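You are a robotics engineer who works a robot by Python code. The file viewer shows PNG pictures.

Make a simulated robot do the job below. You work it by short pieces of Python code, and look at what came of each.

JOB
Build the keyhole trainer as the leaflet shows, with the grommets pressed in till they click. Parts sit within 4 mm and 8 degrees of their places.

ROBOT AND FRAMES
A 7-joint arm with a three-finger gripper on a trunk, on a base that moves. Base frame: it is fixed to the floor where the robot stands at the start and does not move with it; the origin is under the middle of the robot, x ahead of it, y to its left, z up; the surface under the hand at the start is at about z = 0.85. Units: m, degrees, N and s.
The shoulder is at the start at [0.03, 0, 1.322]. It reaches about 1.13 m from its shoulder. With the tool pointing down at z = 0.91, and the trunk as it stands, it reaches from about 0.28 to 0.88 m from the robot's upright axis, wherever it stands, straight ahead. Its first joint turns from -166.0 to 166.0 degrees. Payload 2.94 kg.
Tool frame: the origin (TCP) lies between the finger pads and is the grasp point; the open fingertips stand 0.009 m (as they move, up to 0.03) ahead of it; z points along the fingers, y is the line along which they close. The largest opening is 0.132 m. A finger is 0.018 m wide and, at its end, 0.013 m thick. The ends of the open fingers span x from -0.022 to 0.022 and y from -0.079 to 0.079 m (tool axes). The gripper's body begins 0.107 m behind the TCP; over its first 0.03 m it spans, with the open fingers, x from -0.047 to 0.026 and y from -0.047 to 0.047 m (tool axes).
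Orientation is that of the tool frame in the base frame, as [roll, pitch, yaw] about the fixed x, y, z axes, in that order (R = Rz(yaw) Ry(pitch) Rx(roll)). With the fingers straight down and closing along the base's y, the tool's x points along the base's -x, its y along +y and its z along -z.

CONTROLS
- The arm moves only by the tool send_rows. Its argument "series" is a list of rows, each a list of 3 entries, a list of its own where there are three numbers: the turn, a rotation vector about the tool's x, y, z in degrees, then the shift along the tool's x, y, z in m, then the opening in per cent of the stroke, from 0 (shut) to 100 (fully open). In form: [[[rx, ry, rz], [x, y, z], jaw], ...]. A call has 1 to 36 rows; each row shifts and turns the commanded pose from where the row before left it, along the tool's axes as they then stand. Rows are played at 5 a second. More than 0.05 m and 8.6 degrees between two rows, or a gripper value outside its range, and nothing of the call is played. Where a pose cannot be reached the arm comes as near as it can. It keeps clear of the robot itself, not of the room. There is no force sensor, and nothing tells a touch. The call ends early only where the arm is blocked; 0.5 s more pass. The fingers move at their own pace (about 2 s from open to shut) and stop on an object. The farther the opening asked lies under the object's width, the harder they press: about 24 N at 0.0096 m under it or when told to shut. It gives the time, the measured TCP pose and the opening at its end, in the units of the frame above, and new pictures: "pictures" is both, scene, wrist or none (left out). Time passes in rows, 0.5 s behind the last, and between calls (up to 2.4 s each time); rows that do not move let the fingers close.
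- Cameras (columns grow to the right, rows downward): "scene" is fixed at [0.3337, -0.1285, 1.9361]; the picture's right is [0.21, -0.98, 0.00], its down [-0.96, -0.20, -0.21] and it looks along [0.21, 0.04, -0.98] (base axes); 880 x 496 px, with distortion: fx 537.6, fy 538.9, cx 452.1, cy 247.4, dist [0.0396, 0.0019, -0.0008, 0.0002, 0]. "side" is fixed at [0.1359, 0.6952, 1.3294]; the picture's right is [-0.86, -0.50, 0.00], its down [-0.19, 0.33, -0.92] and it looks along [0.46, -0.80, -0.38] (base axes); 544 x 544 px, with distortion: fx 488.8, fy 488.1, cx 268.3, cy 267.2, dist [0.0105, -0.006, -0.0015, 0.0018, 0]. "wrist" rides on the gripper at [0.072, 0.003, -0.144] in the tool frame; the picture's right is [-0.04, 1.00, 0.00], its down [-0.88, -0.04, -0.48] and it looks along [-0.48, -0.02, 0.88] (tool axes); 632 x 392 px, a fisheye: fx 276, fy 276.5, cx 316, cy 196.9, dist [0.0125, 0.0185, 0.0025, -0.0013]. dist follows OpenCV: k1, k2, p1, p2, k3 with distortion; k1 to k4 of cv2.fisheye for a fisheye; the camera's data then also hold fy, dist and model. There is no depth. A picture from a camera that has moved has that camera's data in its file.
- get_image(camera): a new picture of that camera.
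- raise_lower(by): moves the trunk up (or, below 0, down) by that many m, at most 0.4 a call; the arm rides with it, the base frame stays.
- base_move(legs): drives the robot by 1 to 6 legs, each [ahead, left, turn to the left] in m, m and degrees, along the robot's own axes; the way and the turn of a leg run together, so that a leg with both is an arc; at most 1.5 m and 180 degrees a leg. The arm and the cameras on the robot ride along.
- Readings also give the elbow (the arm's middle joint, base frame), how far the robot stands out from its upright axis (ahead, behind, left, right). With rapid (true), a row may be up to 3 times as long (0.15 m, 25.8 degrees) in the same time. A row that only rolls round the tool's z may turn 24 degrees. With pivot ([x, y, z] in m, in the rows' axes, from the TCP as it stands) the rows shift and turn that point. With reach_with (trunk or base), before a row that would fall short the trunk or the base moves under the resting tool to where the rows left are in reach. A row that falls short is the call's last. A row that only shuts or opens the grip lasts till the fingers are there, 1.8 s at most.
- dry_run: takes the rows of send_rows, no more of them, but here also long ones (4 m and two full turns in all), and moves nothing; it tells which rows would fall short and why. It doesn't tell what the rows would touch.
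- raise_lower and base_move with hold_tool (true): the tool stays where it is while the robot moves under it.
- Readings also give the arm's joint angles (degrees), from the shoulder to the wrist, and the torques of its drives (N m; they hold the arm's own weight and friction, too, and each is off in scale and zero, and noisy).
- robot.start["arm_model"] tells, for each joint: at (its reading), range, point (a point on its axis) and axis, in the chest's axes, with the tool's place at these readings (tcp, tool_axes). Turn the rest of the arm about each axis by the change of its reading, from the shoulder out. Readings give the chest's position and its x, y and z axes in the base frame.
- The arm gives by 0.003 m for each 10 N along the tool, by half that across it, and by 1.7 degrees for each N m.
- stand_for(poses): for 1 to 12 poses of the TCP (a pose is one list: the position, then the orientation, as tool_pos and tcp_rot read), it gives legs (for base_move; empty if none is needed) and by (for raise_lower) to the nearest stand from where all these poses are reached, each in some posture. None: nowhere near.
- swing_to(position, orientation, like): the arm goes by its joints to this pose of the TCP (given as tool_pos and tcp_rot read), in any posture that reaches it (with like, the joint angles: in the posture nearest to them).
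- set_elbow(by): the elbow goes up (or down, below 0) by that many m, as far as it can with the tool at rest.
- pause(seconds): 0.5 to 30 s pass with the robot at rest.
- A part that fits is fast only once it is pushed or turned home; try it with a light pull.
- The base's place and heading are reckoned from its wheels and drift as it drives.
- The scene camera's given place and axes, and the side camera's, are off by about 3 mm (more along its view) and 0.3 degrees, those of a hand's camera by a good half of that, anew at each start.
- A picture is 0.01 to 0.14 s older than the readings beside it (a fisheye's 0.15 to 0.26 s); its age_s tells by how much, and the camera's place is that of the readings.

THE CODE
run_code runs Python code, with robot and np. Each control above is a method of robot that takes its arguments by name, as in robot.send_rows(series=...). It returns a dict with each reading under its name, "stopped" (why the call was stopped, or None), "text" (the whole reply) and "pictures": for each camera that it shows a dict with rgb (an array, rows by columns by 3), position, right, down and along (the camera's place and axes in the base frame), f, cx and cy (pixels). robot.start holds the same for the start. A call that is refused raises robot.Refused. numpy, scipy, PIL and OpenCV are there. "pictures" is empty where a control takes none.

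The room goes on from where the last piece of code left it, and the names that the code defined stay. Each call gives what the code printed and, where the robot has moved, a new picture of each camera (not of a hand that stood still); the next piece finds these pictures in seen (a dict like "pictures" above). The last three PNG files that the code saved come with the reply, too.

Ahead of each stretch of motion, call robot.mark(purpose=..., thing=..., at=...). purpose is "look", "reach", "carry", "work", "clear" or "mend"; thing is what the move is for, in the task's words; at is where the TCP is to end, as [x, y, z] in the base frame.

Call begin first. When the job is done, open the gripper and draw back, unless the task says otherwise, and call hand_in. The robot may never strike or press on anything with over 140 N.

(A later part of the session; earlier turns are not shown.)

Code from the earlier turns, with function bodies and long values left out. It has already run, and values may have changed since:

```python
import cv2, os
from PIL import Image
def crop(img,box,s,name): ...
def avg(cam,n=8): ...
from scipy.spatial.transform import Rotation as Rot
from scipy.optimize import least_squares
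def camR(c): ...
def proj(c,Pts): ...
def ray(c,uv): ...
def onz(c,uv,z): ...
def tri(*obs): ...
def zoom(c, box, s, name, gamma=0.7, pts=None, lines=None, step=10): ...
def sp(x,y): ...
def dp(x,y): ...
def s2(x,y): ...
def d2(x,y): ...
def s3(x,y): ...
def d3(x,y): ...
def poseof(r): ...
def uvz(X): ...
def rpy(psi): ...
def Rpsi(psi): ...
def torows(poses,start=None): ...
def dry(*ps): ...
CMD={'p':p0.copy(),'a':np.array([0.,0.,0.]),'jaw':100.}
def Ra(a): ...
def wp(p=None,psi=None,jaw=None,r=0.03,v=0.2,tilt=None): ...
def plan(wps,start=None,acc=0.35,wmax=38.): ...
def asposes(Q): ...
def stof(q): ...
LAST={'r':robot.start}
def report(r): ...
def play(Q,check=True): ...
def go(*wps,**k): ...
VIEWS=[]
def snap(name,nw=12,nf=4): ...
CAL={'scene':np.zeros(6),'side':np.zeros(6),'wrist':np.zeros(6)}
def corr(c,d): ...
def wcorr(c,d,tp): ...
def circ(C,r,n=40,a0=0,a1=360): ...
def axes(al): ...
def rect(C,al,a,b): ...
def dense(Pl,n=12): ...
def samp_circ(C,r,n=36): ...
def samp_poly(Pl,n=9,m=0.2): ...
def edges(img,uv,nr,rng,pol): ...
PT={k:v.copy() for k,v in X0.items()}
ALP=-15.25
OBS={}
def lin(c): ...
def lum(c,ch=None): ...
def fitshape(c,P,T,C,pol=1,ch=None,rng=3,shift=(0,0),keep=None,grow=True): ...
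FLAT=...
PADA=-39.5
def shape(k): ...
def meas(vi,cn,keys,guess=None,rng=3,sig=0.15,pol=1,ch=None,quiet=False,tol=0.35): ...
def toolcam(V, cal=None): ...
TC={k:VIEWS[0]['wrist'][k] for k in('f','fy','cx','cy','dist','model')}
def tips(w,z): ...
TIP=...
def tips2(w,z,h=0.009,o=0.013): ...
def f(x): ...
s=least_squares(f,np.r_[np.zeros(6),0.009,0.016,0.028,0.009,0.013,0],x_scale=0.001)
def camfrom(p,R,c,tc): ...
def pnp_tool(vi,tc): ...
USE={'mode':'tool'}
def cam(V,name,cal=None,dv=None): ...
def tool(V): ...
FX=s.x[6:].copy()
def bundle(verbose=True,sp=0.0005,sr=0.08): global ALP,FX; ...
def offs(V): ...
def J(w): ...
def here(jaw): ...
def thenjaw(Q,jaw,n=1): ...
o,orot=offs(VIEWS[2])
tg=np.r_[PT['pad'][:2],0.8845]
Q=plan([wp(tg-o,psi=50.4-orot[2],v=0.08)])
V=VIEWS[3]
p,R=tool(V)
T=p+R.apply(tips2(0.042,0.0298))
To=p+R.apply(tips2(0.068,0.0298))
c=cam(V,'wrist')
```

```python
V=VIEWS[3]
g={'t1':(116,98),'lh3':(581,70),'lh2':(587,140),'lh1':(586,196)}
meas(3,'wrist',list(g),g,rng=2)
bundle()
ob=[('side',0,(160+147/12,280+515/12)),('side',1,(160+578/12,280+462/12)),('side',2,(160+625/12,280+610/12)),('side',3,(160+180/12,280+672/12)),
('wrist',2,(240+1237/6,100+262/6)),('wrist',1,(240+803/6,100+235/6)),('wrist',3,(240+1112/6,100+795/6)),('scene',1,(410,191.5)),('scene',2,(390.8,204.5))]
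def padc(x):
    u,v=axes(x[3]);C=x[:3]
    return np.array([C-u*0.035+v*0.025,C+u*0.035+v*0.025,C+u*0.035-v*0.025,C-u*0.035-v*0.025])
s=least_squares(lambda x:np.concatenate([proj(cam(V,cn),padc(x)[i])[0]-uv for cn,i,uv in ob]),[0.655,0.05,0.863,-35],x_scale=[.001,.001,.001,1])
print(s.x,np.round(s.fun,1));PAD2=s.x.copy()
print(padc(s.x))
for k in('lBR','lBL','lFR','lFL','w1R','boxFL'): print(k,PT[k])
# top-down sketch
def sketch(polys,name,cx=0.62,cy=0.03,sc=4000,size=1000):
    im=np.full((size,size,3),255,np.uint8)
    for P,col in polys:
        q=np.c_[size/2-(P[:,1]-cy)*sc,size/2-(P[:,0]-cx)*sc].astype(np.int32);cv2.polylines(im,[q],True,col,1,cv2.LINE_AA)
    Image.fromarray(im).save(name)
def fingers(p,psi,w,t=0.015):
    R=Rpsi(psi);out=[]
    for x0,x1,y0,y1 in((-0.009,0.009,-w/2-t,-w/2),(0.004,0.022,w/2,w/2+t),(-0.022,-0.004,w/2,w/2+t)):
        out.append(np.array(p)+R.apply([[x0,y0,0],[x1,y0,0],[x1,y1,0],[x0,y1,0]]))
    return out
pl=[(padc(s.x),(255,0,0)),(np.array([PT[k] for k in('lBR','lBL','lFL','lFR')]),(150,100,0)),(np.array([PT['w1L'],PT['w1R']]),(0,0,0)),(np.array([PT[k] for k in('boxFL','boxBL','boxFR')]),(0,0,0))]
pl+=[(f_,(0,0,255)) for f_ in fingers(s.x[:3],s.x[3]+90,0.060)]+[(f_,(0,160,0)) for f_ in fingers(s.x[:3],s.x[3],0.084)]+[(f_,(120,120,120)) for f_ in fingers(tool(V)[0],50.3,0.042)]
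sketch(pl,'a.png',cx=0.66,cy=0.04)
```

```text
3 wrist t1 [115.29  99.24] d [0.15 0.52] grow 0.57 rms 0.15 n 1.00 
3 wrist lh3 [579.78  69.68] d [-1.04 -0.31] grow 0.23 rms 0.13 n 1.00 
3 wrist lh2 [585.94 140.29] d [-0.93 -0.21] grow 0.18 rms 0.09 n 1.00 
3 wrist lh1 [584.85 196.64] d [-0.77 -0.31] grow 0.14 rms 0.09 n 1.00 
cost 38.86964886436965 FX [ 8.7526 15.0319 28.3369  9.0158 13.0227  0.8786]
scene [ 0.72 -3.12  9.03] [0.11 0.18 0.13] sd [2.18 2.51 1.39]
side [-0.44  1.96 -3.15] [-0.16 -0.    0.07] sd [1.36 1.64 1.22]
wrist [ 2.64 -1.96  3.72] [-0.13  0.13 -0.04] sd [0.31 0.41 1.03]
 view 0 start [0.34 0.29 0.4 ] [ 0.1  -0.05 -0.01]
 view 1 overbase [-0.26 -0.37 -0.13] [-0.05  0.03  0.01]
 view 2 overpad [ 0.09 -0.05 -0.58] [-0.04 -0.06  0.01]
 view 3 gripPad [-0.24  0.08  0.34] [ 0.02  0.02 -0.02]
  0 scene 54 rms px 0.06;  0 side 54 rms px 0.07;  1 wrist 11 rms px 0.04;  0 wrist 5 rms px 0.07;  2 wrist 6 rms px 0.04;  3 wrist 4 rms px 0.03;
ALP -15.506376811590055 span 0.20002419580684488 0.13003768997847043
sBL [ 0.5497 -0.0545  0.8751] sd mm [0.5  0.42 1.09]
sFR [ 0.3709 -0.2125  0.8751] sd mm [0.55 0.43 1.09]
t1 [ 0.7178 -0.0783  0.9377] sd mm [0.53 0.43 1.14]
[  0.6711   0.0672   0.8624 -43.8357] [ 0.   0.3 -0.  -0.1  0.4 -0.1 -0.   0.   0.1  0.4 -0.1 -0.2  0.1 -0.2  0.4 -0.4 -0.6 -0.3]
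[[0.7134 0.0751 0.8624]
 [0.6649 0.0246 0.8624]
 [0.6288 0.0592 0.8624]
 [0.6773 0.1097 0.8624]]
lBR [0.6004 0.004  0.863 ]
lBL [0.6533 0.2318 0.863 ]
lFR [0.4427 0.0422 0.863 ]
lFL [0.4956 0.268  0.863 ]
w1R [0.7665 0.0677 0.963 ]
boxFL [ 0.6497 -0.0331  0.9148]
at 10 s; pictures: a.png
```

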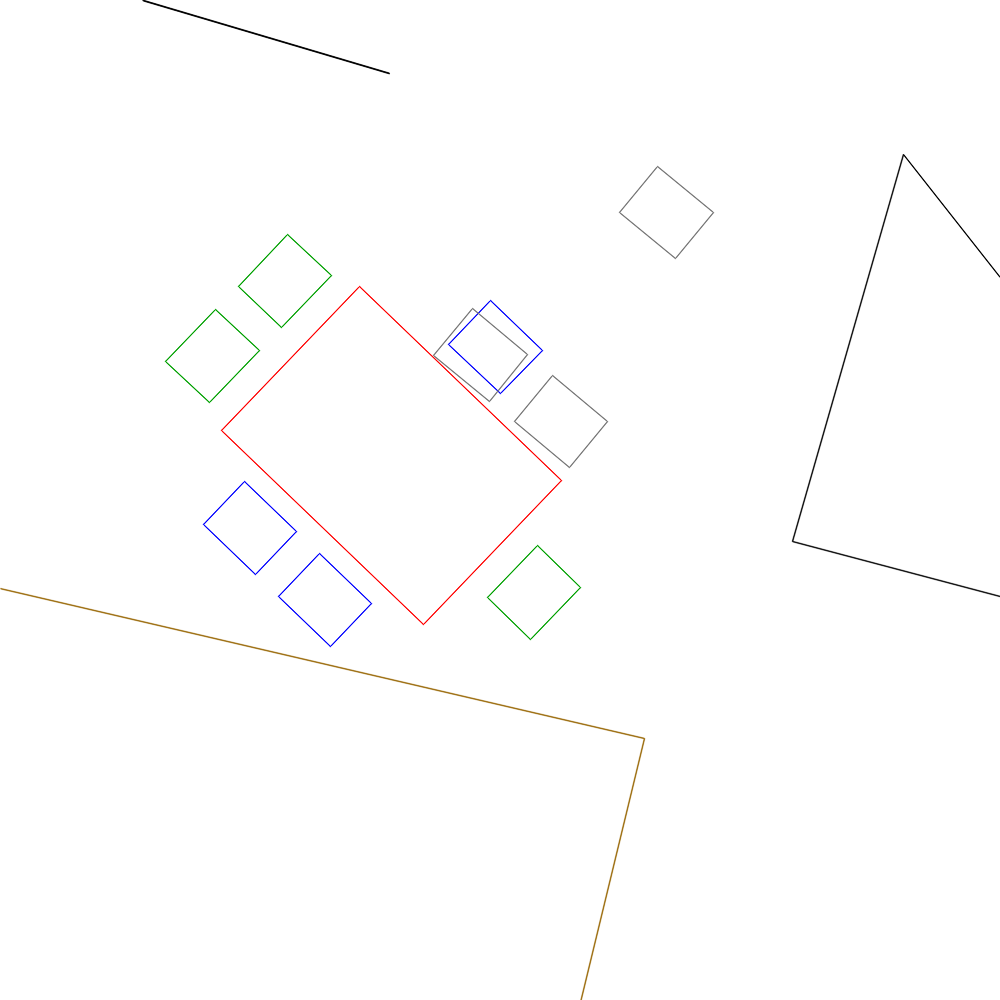

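```python
u,v=axes(PAD2[3])
tg=np.r_[(PAD2[:3]-u*0.005)[:2],0.8845]
o,orot=offs(VIEWS[3]);print(o,orot)
robot.mark(purpose='mend',thing='pink suture pad',at=tg.tolist())
p=CMD['p'].copy();h=tg-o
r=go(wp(p+[0.001,-0.001,0.035],r=0.015,v=0.1),wp([h[0],h[1],0.922],psi=46.1,jaw=J(0.060),r=0.012,v=0.1),wp([h[0],h[1],0.905],v=0.06))
V=snap('overpad2');c=cam(V,'wrist')
zoom(c,(200,90,430,290),5,'a.png',lines=[proj(c,dense(rect(PAD2[:3],PAD2[3],0.070,0.050)))])
```

```text
[-0.0001  0.0008  0.0012] [ 0.0454  0.5176 -0.1229]
t 11.7 pos [0.6746 0.0703 0.9055] err mm [-0.1  0.3  0.5] roterr [0.07 0.07 0.2 ] w 0.0593 stop None
   q [-6.2, 43.8, 30.5, 72.7, 0.2, 32.7, -40.2] tau [-0.77, -34.93, -17.96, -9.37, 0.38, 0.36, 0.2] chest [0.0085, 0.0014, 1.3198]
at 12 s; pictures: scene, wrist, side, a.png
```

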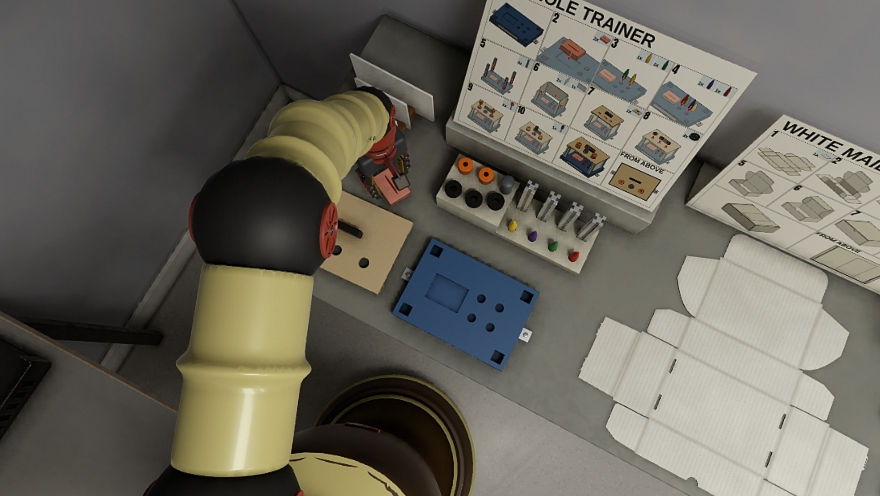

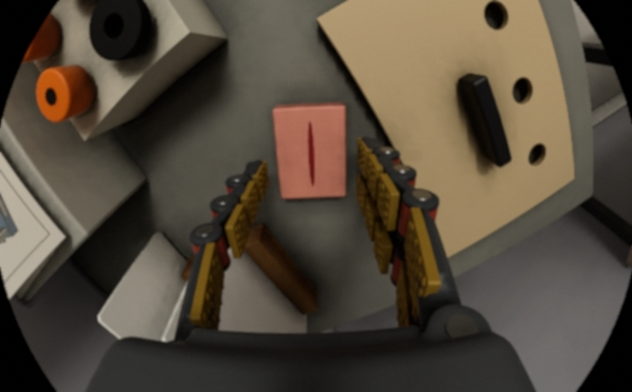

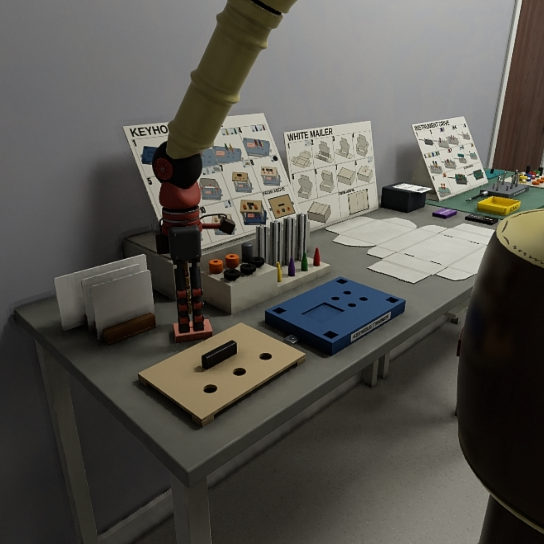

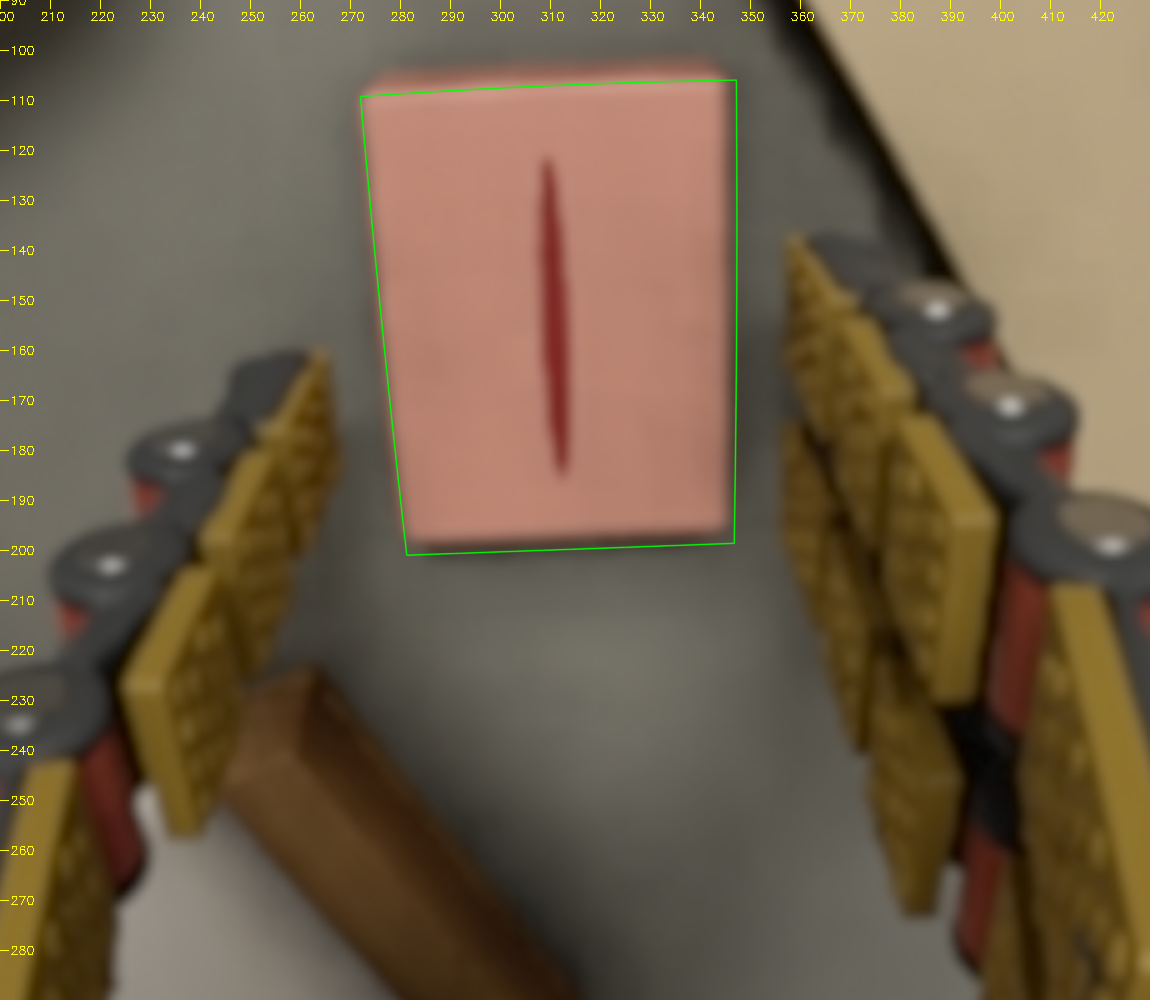

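```python
meas(4,'wrist',['t1','lh1','lh2','lh3'],rng=3)
Rt=CMD['R']
tgc=CMD['p']+Rt.apply([0,-0.0007,0]);tgc[2]=0.8840
robot.mark(purpose='mend',thing='pink suture pad',at=tgc.tolist())
Q=plan([wp(tgc,v=0.04)])
r=play(thenjaw(np.vstack([Q,Q[-1:]]),J(0.042),2))
V=snap('gripPad2');c=cam(V,'wrist')
zoom(c,(200,90,430,290),5,'a.png',lines=[proj(c,dense(rect(PAD2[:3],PAD2[3],0.070,0.050)))])
```

```text
4 wrist t1 [50.37 96.25] d [ 4.13 -1.58] grow 0.37 rms 0.20 n 1.00 
4 wrist lh1 [536.9  154.35] d [-3.19 -1.91] grow 0.15 rms 0.13 n 1.00 
4 wrist lh2 [522.34  90.32] d [-3.81 -1.34] grow 0.20 rms 0.12 n 1.00 
4 wrist lh3 [495.96  14.84] d [-4.36 -0.15] grow 0.18 rms 0.26 n 1.00 
t 13.8 pos [0.6746 0.0712 0.8861] err mm [-0.6  1.7  2.1] roterr [-0.    0.14  0.2 ] w 0.0497 stop None
   q [-6.2, 46.1, 30.7, 71.3, 0.2, 31.7, -40.2] tau [-1.05, -33.89, -18.16, -9.01, 0.21, 0.4, 0.24] chest [0.0081, 0.0015, 1.3199]
at 14 s; pictures: scene, wrist, side, a.png
```

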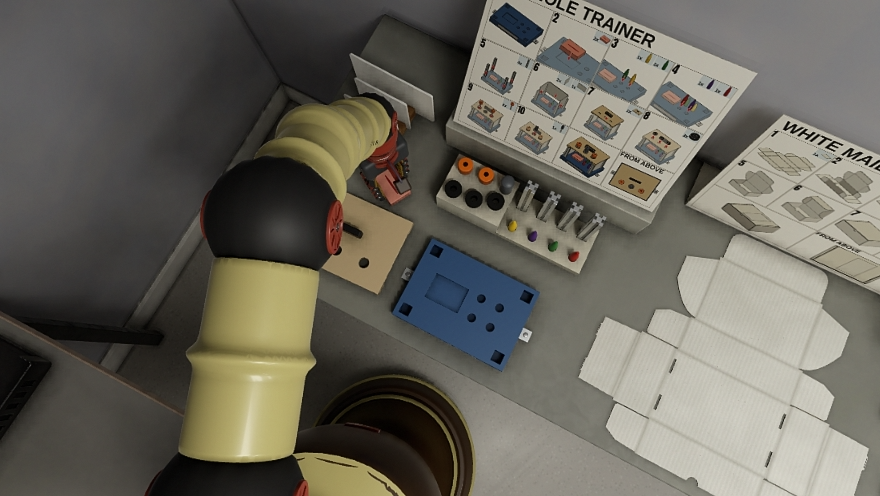

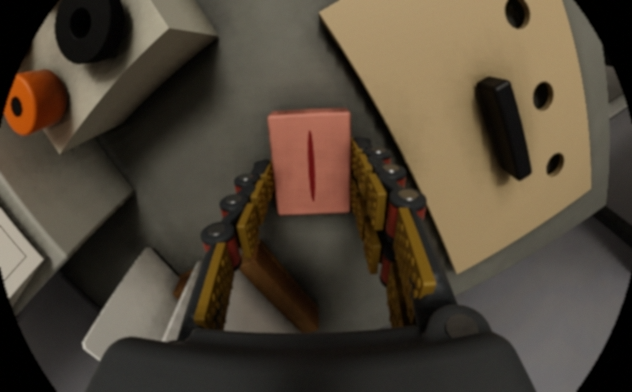

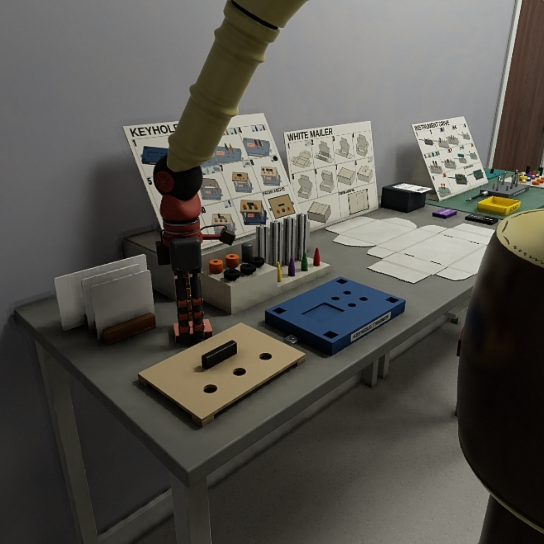

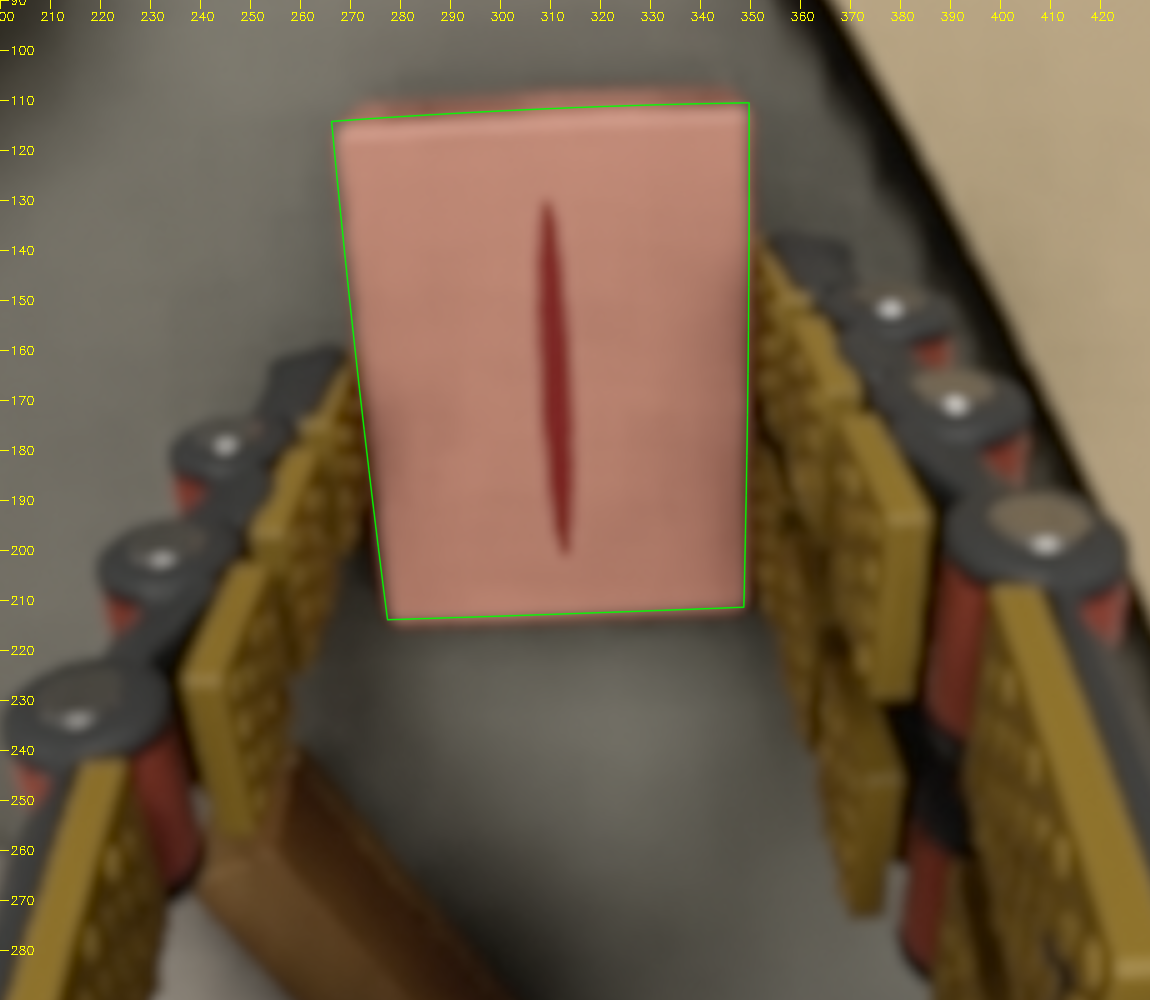

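```python
meas(5,'wrist',['t1','lh1','lh2'],rng=3)
import inspect
def bundle(verbose=True,sp=0.0005,sr=0.08):
    global ALP,FX
    keys=sorted({k for (_,_,k) in OBS});vis=sorted({v for (v,c,_) in OBS if c=='wrist'})
    groups={}
    for (v,c,k),(uv,s) in OBS.items(): groups.setdefault((v,c),[]).append((keys.index(k),uv[0],uv[1],s))
    groups={g:np.array(a) for g,a in groups.items()}
    nv=len(vis);d=np.radians;n0=18+6*nv
    x0=np.r_[CAL['scene'],CAL['side'],CAL['wrist'],np.concatenate([VIEWS[v].get('dv',np.zeros(6)) for v in vis]),np.concatenate([PT[k] for k in keys]),FX]
    pri=np.r_[[0.003,0.003,0.006],[d(0.3)]*3,[0.003,0.003,0.006],[d(0.3)]*3,[0.002,0.002,0.004],[d(0.18)]*3,np.concatenate([np.array([sp]*3+[d(sr)]*3)*VIEWS[v].get('loose',1) for v in vis])]
    flat=[[keys.index(k) for k in g if k in keys] for g in FLAT]
    iS=[keys.index(k) for k in('sBL','sBR','sFL','sFR')]
    def f(x):
        cal={'scene':x[:6],'side':x[6:12],'wrist':x[12:18]};X=x[n0:-6].reshape(-1,3);out=[x[:n0]/pri];fx=x[-6:]
        for (v,c),a in groups.items():
            dv=x[18+6*vis.index(v):24+6*vis.index(v)] if c=='wrist' else None
            e=(proj(cam(VIEWS[v],c,cal,dv),X[a[:,0].astype(int)])-a[:,1:3])/a[:,3:4]
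            out.append(e.ravel())
        for g in flat:
            if len(g)>1: out.append((X[g,2]-X[g,2].mean())/0.0001)
        S=X[iS];n=np.linalg.norm
        out.append(np.array([n(S[0]-S[1])-0.2,n(S[2]-S[3])-0.2,n(S[0]-S[2])-0.13,n(S[1]-S[3])-0.13])/0.0002)
        c=corr(TC,x[12:18]);out.append([(fx[0]-0.009)/0.0006,(fx[3]-0.009)/0.001,(fx[4]-0.013)/0.0004,fx[5]/0.001])
        for i,(w,uv) in enumerate(TIP.items()): out.append(((proj(c,tips2(w+fx[5],fx[i],fx[3],fx[4]))-uv)/0.6).ravel())
        return np.concatenate(out)
    sol=least_squares(f,x0,x_scale=0.001,loss='soft_l1',f_scale=2.0,max_nfev=15)
    x=sol.x;FX=x[-6:].copy()
    CAL.update(scene=x[:6],side=x[6:12],wrist=x[12:18])
    for i,v in enumerate(vis): VIEWS[v]['dv']=x[18+6*i:24+6*i]
    X=x[n0:-6].reshape(-1,3)
    for k,p in zip(keys,X): PT[k]=p.copy()
    sd=np.sqrt(np.diag(np.linalg.pinv(sol.jac.T@sol.jac)))
    du=(PT['sBR']+PT['sFR']-PT['sBL']-PT['sFL']);dv_=(PT['sBR']-PT['sFR']+PT['sBL']-PT['sFL'])
    ALP=0.7*(np.degrees(np.arctan2(du[1],du[0]))+90)+0.3*np.degrees(np.arctan2(dv_[1],dv_[0]))
    if verbose:
        print('cost',sol.cost,'FX',FX*1000)
        for i,n in enumerate(['scene','side','wrist']): print(n,np.round(CAL[n][:3]*1000,2),np.round(np.degrees(CAL[n][3:]),2),'sd',np.round(sd[6*i:6*i+3]*1000,2))
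        for v in vis:
            Vv=VIEWS[v];p,R=poseof(Vv['r'])
            print(' view',v,Vv['name'],'vis-read',np.round(Vv['dv'][:3]*1000,1),np.round(np.degrees(Vv['dv'][3:]),2),'vis-cmd',np.round(offs(Vv)[0]*1000,1),np.round(offs(Vv)[1],2),'givencam-read',np.round((Vv['wrist']['position']-p-R.apply(TC['position']))*1000,1))
        print(' rms px',[ (v,c[:2],round(float(np.sqrt(((proj(cam(VIEWS[v],c),X[a[:,0].astype(int)])-a[:,1:3])[a[:,3]<0.3]**2).mean())),2)) for (v,c),a in groups.items() if (a[:,3]<0.3).any()])
        print('ALP',ALP,'span',np.linalg.norm(du)/2,np.linalg.norm(dv_)/2)
        for k in('sBL','sFR','t1'):
            if k in keys: j=n0+3*keys.index(k);print(k,PT[k],'sd mm',np.round(sd[j:j+3]*1000,2))
VIEWS[1]['loose']=3;VIEWS[2]['loose']=3;VIEWS[4]['loose']=6
bundle()
# general model fit on edges: model(x)->(P,T,C)
def fitmodel(cams,model,x0,scale,pol=1,ch=None,rngs=(3,1.5,1.2),prior=None,keep=None,sig=0.2):
    x=np.array(x0,float)
    for rg in rngs:
        data=[]
        for j,c in enumerate(cams):
            P,T,N=model(x,j);uv=proj(c,P);tn=proj(c,P+T*1e-4)-uv;tn/=np.linalg.norm(tn,axis=1)[:,None]
            nr=np.c_[tn[:,1],-tn[:,0]];nr*=np.sign(((proj(c,P+N*1e-4)-uv)*nr).sum(1))[:,None]
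            s,g,ok=edges(lum(c,ch),uv,nr,rg,pol);ok&=g>0.15*np.median(g)
            if keep is not None: ok&=keep(uv,j)
            data.append((uv+nr*s[:,None],nr,ok))
        def f(x):
            out=[((proj(c,model(x,j)[0])-e)*nr).sum(1)[ok]/sig for j,(c,(e,nr,ok)) in enumerate(zip(cams,data))]
            if prior is not None: out.append((x-x0)/prior)
            return np.concatenate(out)
        sol=least_squares(f,x,x_scale=scale,loss='soft_l1');x=sol.x
    n=sum(d[2].sum() for d in data)
    return x,dict(rms=np.sqrt(np.mean(sol.fun[:n]**2))*sig,n=n,tot=sum(len(d[2]) for d in data),pts=[d[0][d[2]] for d in data],sd=np.sqrt(np.diag(np.linalg.pinv(sol.jac.T@sol.jac))))
def rectm(C,al,a,b,n=12,m=0.12):
    P,T=samp_poly(rect(C,al,a,b),n,m);return P,T,np.cross(T,[0,0,1.])
for vi in (4,5):
    V=VIEWS[vi];lin(V['wrist']);c=cam(V,'wrist')
    x,inf=fitmodel([c],lambda x,j:rectm([x[0],x[1],PT['pad'][2]],x[2],x[3],x[4]),np.r_[PAD2[:2],PAD2[3],0.069,0.049],[.001,.001,1,.001,.001],pol=-1)
    p,R=tool(V);print(x,inf['rms'],inf['n'],'in tool',R.inv().apply(np.r_[x[:2],PT['pad'][2]]-p),'tool',p,R.as_euler('xyz',degrees=True))
print(PT['pad'])
zoom(c,(240,90,380,230),7,'a.png',pts=inf['pts'][0])
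```

```text
5 wrist t1 [ 16.02 106.39] d [-0.23  0.73] grow 0.62 rms 0.14 n 1.00 
5 wrist lh1 [554.94 164.53] d [0.72 0.26] grow 0.14 rms 0.09 n 1.00 
5 wrist lh2 [543.02  95.85] d [0.84 0.4 ] grow 0.21 rms 0.12 n 1.00 
cost 38.61909450499688 FX [ 8.7494 15.0252 28.3223  9.0198 13.0301  0.8937]
scene [ 0.93 -2.91  8.81] [0.11 0.17 0.11] sd [2.25 2.52 1.49]
side [-0.05  2.   -3.44] [-0.15 -0.02  0.05] sd [1.37 1.66 1.29]
wrist [ 2.48 -2.06  3.68] [-0.16  0.18 -0.02] sd [0.33 0.43 1.04]
 view 0 start vis-read [0.3 0.2 0.3] [ 0.06 -0.04 -0.  ] vis-cmd [0.3 0.2 0.3] [ 0.06  0.06 -0.  ] givencam-read [-0.4  0.5 -0.2]
 view 1 overbase vis-read [-0.3 -0.4 -0.1] [-0.1   0.06  0.02] vis-cmd [0.2 1.  0.6] [-0.1   0.07  0.32] givencam-read [-1.4 -0.9 -0.3]
 view 2 overpad vis-read [-0.1  0.1 -0.5] [-0.07 -0.14  0.04] vis-cmd [0.3 1.  1.6] [-0.09  0.    0.24] givencam-read [-2.9  0.9 -0.2]
 view 3 gripPad vis-read [-0.3  0.2  0.2] [ 0.    0.02 -0.  ] vis-cmd [-0.2  0.8  1. ] [ 0.03  0.52 -0.1 ] givencam-read [-3.2  0.5  0.6]
 view 4 overpad2 vis-read [-0.6  0.9  3.6] [-0.16  0.13 -0.04] vis-cmd [-0.7  1.2  4.1] [-0.09  0.2   0.16] givencam-read [-1.4  1.6  1.7]
 view 5 gripPad2 vis-read [ 0.1 -0.4 -0.5] [-0.01 -0.02 -0.02] vis-cmd [-0.5  1.3  1.6] [-0.01  0.12  0.18] givencam-read [-2.5 -1.  -0.6]
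 rms px [(0, 'sc', 0.06), (0, 'si', 0.06), (1, 'wr', 0.04), (0, 'wr', 0.07), (2, 'wr', 0.04), (3, 'wr', 0.03), (4, 'wr', 0.02), (5, 'wr', 0.03)]
ALP -15.482366979992475 span 0.20003988069287143 0.13004525968158503
sBL [ 0.5496 -0.0545  0.8751] sd mm [0.54 0.48 1.14]
sFR [ 0.3708 -0.2126  0.8751] sd mm [0.6  0.49 1.14]
t1 [ 0.7177 -0.0783  0.9376] sd mm [0.58 0.49 1.14]
[  0.6707   0.067  -43.7904   0.0689   0.0486] 0.12872615214819613 48 in tool [ 0.0051 -0.0005  0.0467] tool [0.674  0.0712 0.9091] [ 179.9133   -0.2051 -133.7435]
[  0.6712   0.0671 -43.6914   0.0691   0.0483] 0.2445294774216349 48 in tool [ 0.0051 -0.0001  0.0232] tool [0.6747 0.0708 0.8856] [ 179.9218   -0.0873 -133.716 ]
[0.7104 0.0168 0.8624]
at 14 s; pictures: a.png
```

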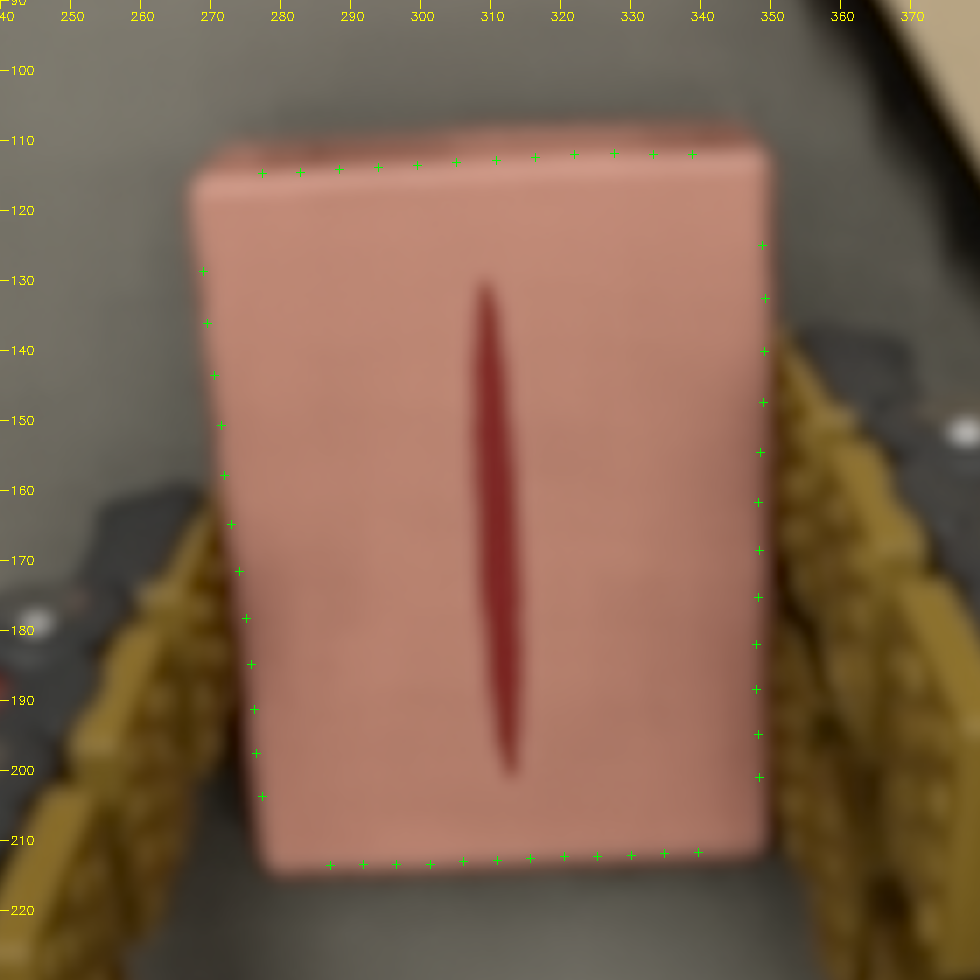

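```python
def plate():
    O=np.mean([PT[k] for k in('sBL','sBR','sFL','sFR')],0);u,v=axes(ALP);return O,u,v
O,U,Vv_=plate();ZP=O[2]
def UV(X):
    O,u,v=plate();return np.array([(X-O)@u,(X-O)@v,X[2]])
def XY(a,b,z):
    O,u,v=plate();X=O+a*u+b*v;X[2]=z;return X
for cs in ([cam(VIEWS[0],'scene')],[cam(VIEWS[1],'wrist')]):
    x,inf=fitmodel(cs,lambda x,j:rectm(XY(x[0],x[1],ZP),ALP,x[2],x[3]),[-0.043,0,0.072,0.052],[.001]*4,pol=1,rngs=(1.5,1.2),keep=(lambda uv,j:(uv[:,0]<405)|(uv[:,1]<141)) if cs[0]['model']=='fisheye' else None)
    print(x,inf['rms'],inf['n'])
for k in('hBL','hBR','hFL','hFR','sBL','sBR','sFL','sFR'): print(k,UV(PT[k])*1000)
def still(Q,n=2): return np.vstack([Q]+[Q[-1:]]*n)
def look(*wps,n=2,**k): return play(still(plan(list(wps),**k),n))
OFF=np.array([0.0,0.001,0.0012]);OPSI=0.2
psi=ALP+90
tg=XY(-0.043,0,0.920)-Rpsi(psi).apply([0.0051,-0.0001,0])
robot.mark(purpose='carry',thing='pink suture pad',at=[tg[0],tg[1],0.907])
p=CMD['p'].copy();h=tg-OFF
r=look(wp(p+[0,0,0.06],r=0.04,v=0.12),wp([h[0],h[1],0.945],psi=psi-OPSI,r=0.02),wp(h,v=0.08))
V=snap('overRecess');c=cam(V,'wrist')
zoom(c,(160,0,480,300),4,'a.png',lines=[proj(c,dense(rect(XY(-0.043,0,ZP),ALP,0.072,0.052)))])
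zoom(cam(V,'side'),(280,260,380,340),10,'b.png')
```

```text
[-0.0428  0.0001  0.0726  0.0535] 0.16172866297491612 48
[-0.059   0.0001  0.1049  0.0536] 0.13126100387190512 36
hBL [ 22.1042  21.1135 875.1373]
hBR [ 62.0286  21.0366 875.1154]
hFL [ 22.0083 -21.0358 875.1594]
hFR [ 62.089  -20.988  875.1318]
sBL [-100.0474   65.0373  875.1405]
sBR [100.0196  65.008  875.1358]
sFL [-99.9925 -65.019  875.1379]
sFR [100.0202 -65.0263 875.1271]
t 17.2 pos [ 0.4725 -0.0859  0.9195] err mm [-0.4  2.3  0.7] roterr [-0.17  0.15  0.08] w 0.0497 stop None
   q [11.1, 22.3, 43.7, 100.1, -0.4, 13.8, -85.1] tau [-1.28, -24.06, -14.13, -6.05, 0.29, 0.36, 0.31] chest [0.0053, 0.0003, 1.3208]
at 17 s; pictures: scene, wrist, side, a.png, b.png
```

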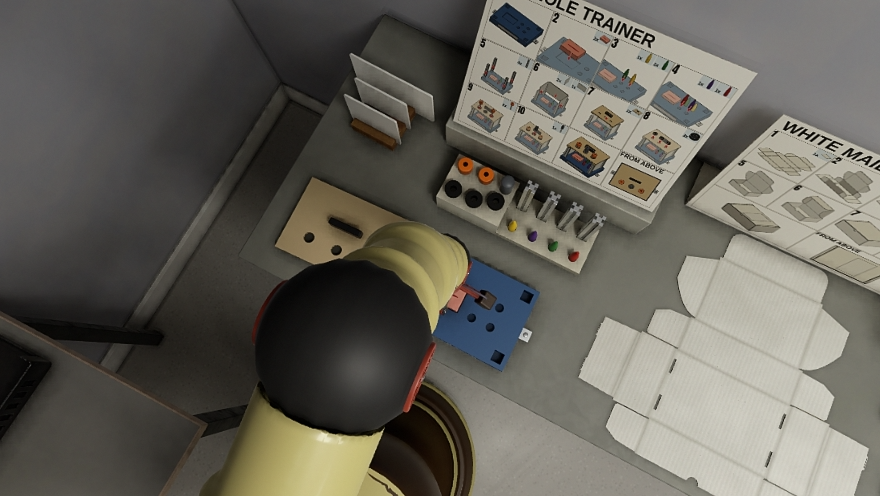

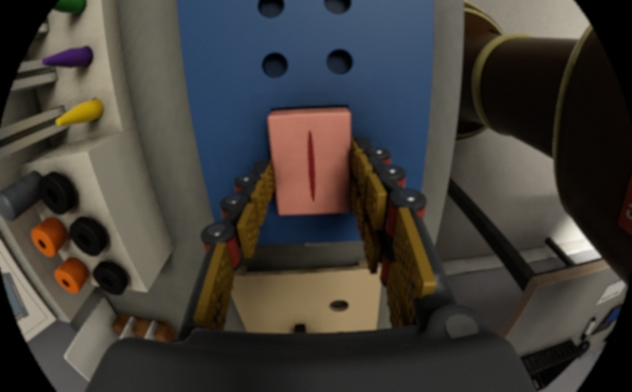

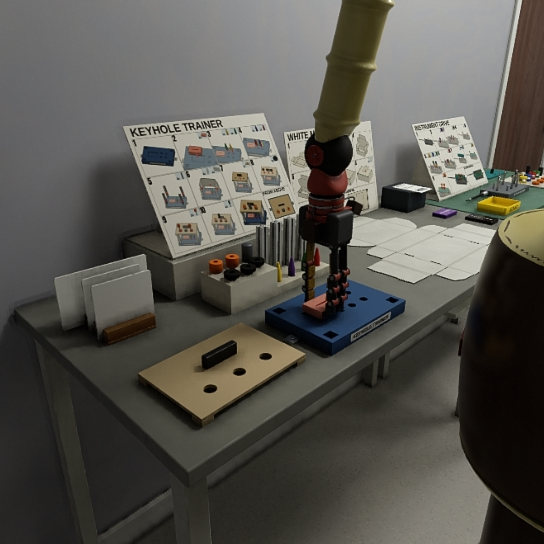

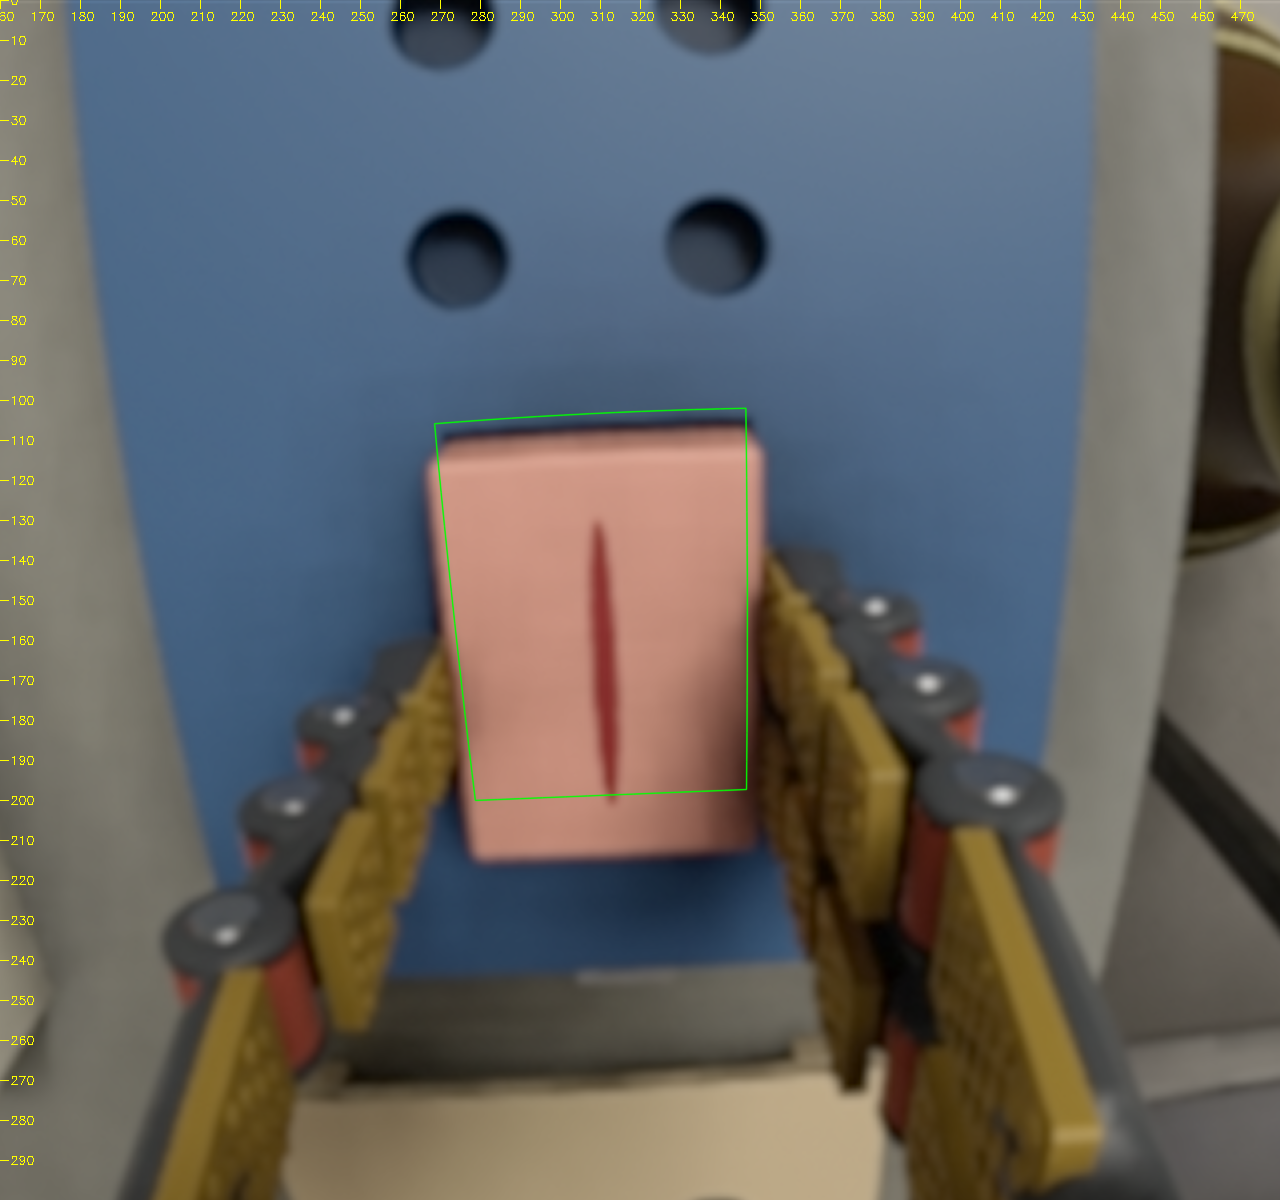

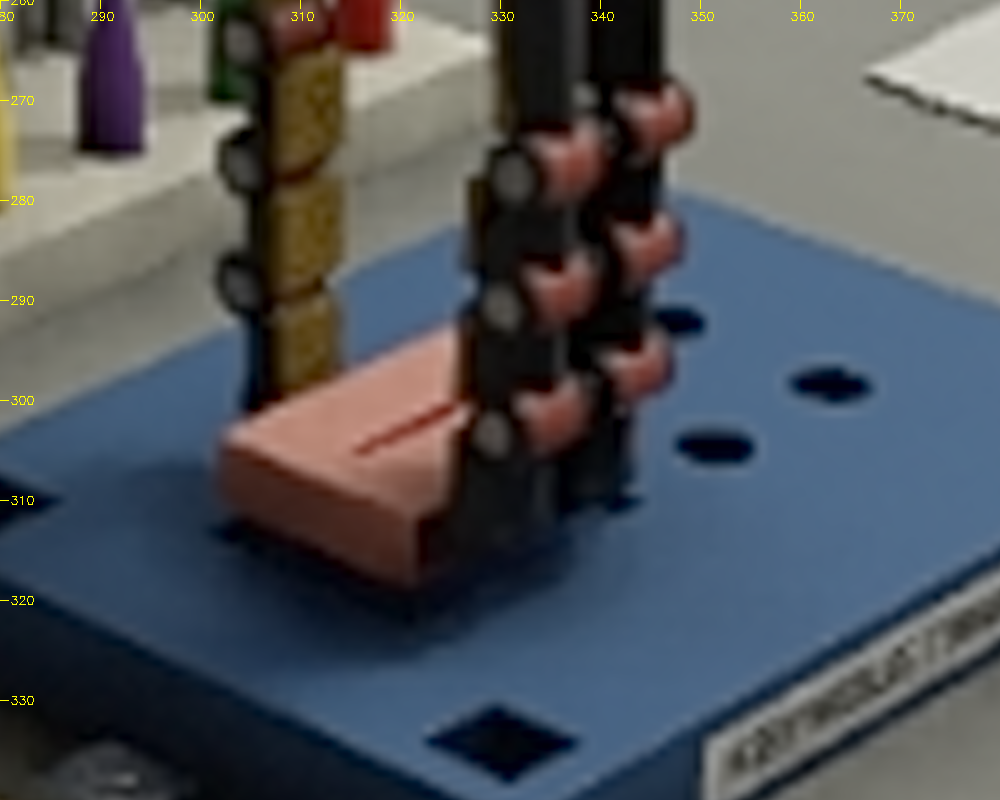

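```python
def locate(V,keys,rng=3,sp=0.001,sr=0.12,quiet=False,tol=0.35):
    vi=[i for i,w in enumerate(VIEWS) if w is V][0]
    if keys: meas(vi,'wrist',keys,rng=rng,quiet=quiet,tol=tol)
    ob=[(PT[k],uv,s) for (v,c,k),(uv,s) in OBS.items() if v==vi and c=='wrist']
    X=np.array([o[0] for o in ob]);Uo=np.array([o[1] for o in ob]);sg=np.array([o[2] for o in ob])
    s=least_squares(lambda x:np.r_[((proj(cam(V,'wrist',dv=x),X)-Uo)/sg[:,None]).ravel(),x[:3]/sp,x[3:]/np.radians(sr)],np.zeros(6),x_scale=0.001,loss='soft_l1',f_scale=2)
    V['dv']=s.x;o,orot=offs(V)
    print('vis-read',np.round(s.x[:3]*1000,2),np.round(np.degrees(s.x[3:]),2),'vis-cmd',np.round(o*1000,2),np.round(orot,2),'res',np.round(s.fun[:-6]*np.repeat(sg,2),2))
    return tool(V)
p,R=locate(V,['hBL','hFL','t1','t2','lh2'])
tc=toolcam(V);tc.update(f32=V['wrist']['f32'],lin=lin(V['wrist']))
# pad in hand: fit in the world at the expected height
pz=(p+R.apply([0.0051,0,0.0232]))
x,inf=fitmodel([cam(V,'wrist')],lambda x,j:rectm([x[0],x[1],pz[2]],x[2],x[3],x[4]),np.r_[pz[:2],ALP,0.069,0.0485],[.001,.001,1,.001,.001],pol=-1)
print(x,inf['rms'],UV(np.r_[x[:2],pz[2]])*1000,ALP,R.inv().apply(np.r_[x[:2],pz[2]]-p))
```

```text
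6 wrist hBL [274.33  64.66] d [2.11 2.62] grow -0.15 rms 0.12 n 1.00 
6 wrist hFL [339.36  61.29] d [1.57 2.66] grow -0.15 rms 0.12 n 1.00 
6 wrist t1 [ 65.34 282.6 ] d [1.93 0.86] grow 0.22 rms 0.12 n 1.00 
6 wrist t2 [ 41.54 243.61] d [2.08 1.21] grow 0.24 rms 0.12 n 1.00 
6 wrist lh2 [339.94 332.83] d [ 0.41 -2.41] grow -2.35 rms 0.49 n 0.53 BAD
vis-read [ 0.53 -2.    0.78] [-0.03  0.01  0.02] vis-cmd [0.11 0.28 1.48] [-0.19  0.16  0.1 ] res [-0.1  -0.08  0.06  0.06  0.03  0.06 -0.   -0.06]
[  0.4714  -0.0927 -15.3713   0.0692   0.0488] 0.2551298552300993 [-42.3192  -0.1283 897.1006] -15.482366979992475 [0.005  0.0003 0.0232]
at 17 s; pictures: none, as the robot has not moved
```

```python
O,U,VV=plate()
tgc=CMD['p']-0.0006*U+0.0002*VV+[0,0,-0.0135]
robot.mark(purpose='carry',thing='pink suture pad',at=(tgc+OFF).tolist())
r=look(wp(CMD['p']-0.0006*U+0.0002*VV+[0,0,-0.005],psi=CMD['a'][0]-0.1,v=0.03,r=0.002),wp(tgc,v=0.02),n=1)
V=snap('padIn');p,R=locate(V,['hBL','hFL','t1','t2'],rng=4)
pz=p+R.apply([0.005,0.0002,0.0232]);print(UV(pz)*1000)
c=cam(V,'wrist')
zoom(c,(200,40,420,260),5,'a.png',lines=[proj(c,dense(rect(XY(-0.043,0,ZP),ALP,0.072,0.052)))])
zoom(cam(V,'side'),(280,270,380,340),10,'b.png')
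```

```text
t 18.4 pos [ 0.4739 -0.0853  0.9109] err mm [0.6 2.4 5.6] roterr [0.25 0.14 0.18] w 0.0497 stop None
   q [11.2, 23.6, 43.9, 99.1, 1.0, 13.3, -86.5] tau [-1.17, -19.42, -11.4, -5.94, 0.57, -0.42, 0.18] chest [0.0037, 0.0009, 1.3208]
7 wrist hBL [273.23  61.98] d [1.53 1.79] grow -0.20 rms 0.12 n 1.00 
7 wrist hFL [341.77  58.45] d [0.99 1.77] grow -0.13 rms 0.07 n 1.00 
7 wrist t1 [ 60.27 287.35] d [ 1.7  -0.17] grow 0.25 rms 0.13 n 1.00 
7 wrist t2 [ 35.16 248.09] d [2.01 0.19] grow 0.25 rms 0.11 n 1.00 
vis-read [ 0.29 -1.29  1.09] [-0.02 -0.06  0.02] vis-cmd [0.91 1.07 6.69] [0.23 0.08 0.2 ] res [-0.03 -0.1   0.01  0.08  0.06  0.1  -0.05 -0.08]
[-44.0934   0.6909 888.7737]
at 18 s; pictures: scene, wrist, side, a.png, b.png
```

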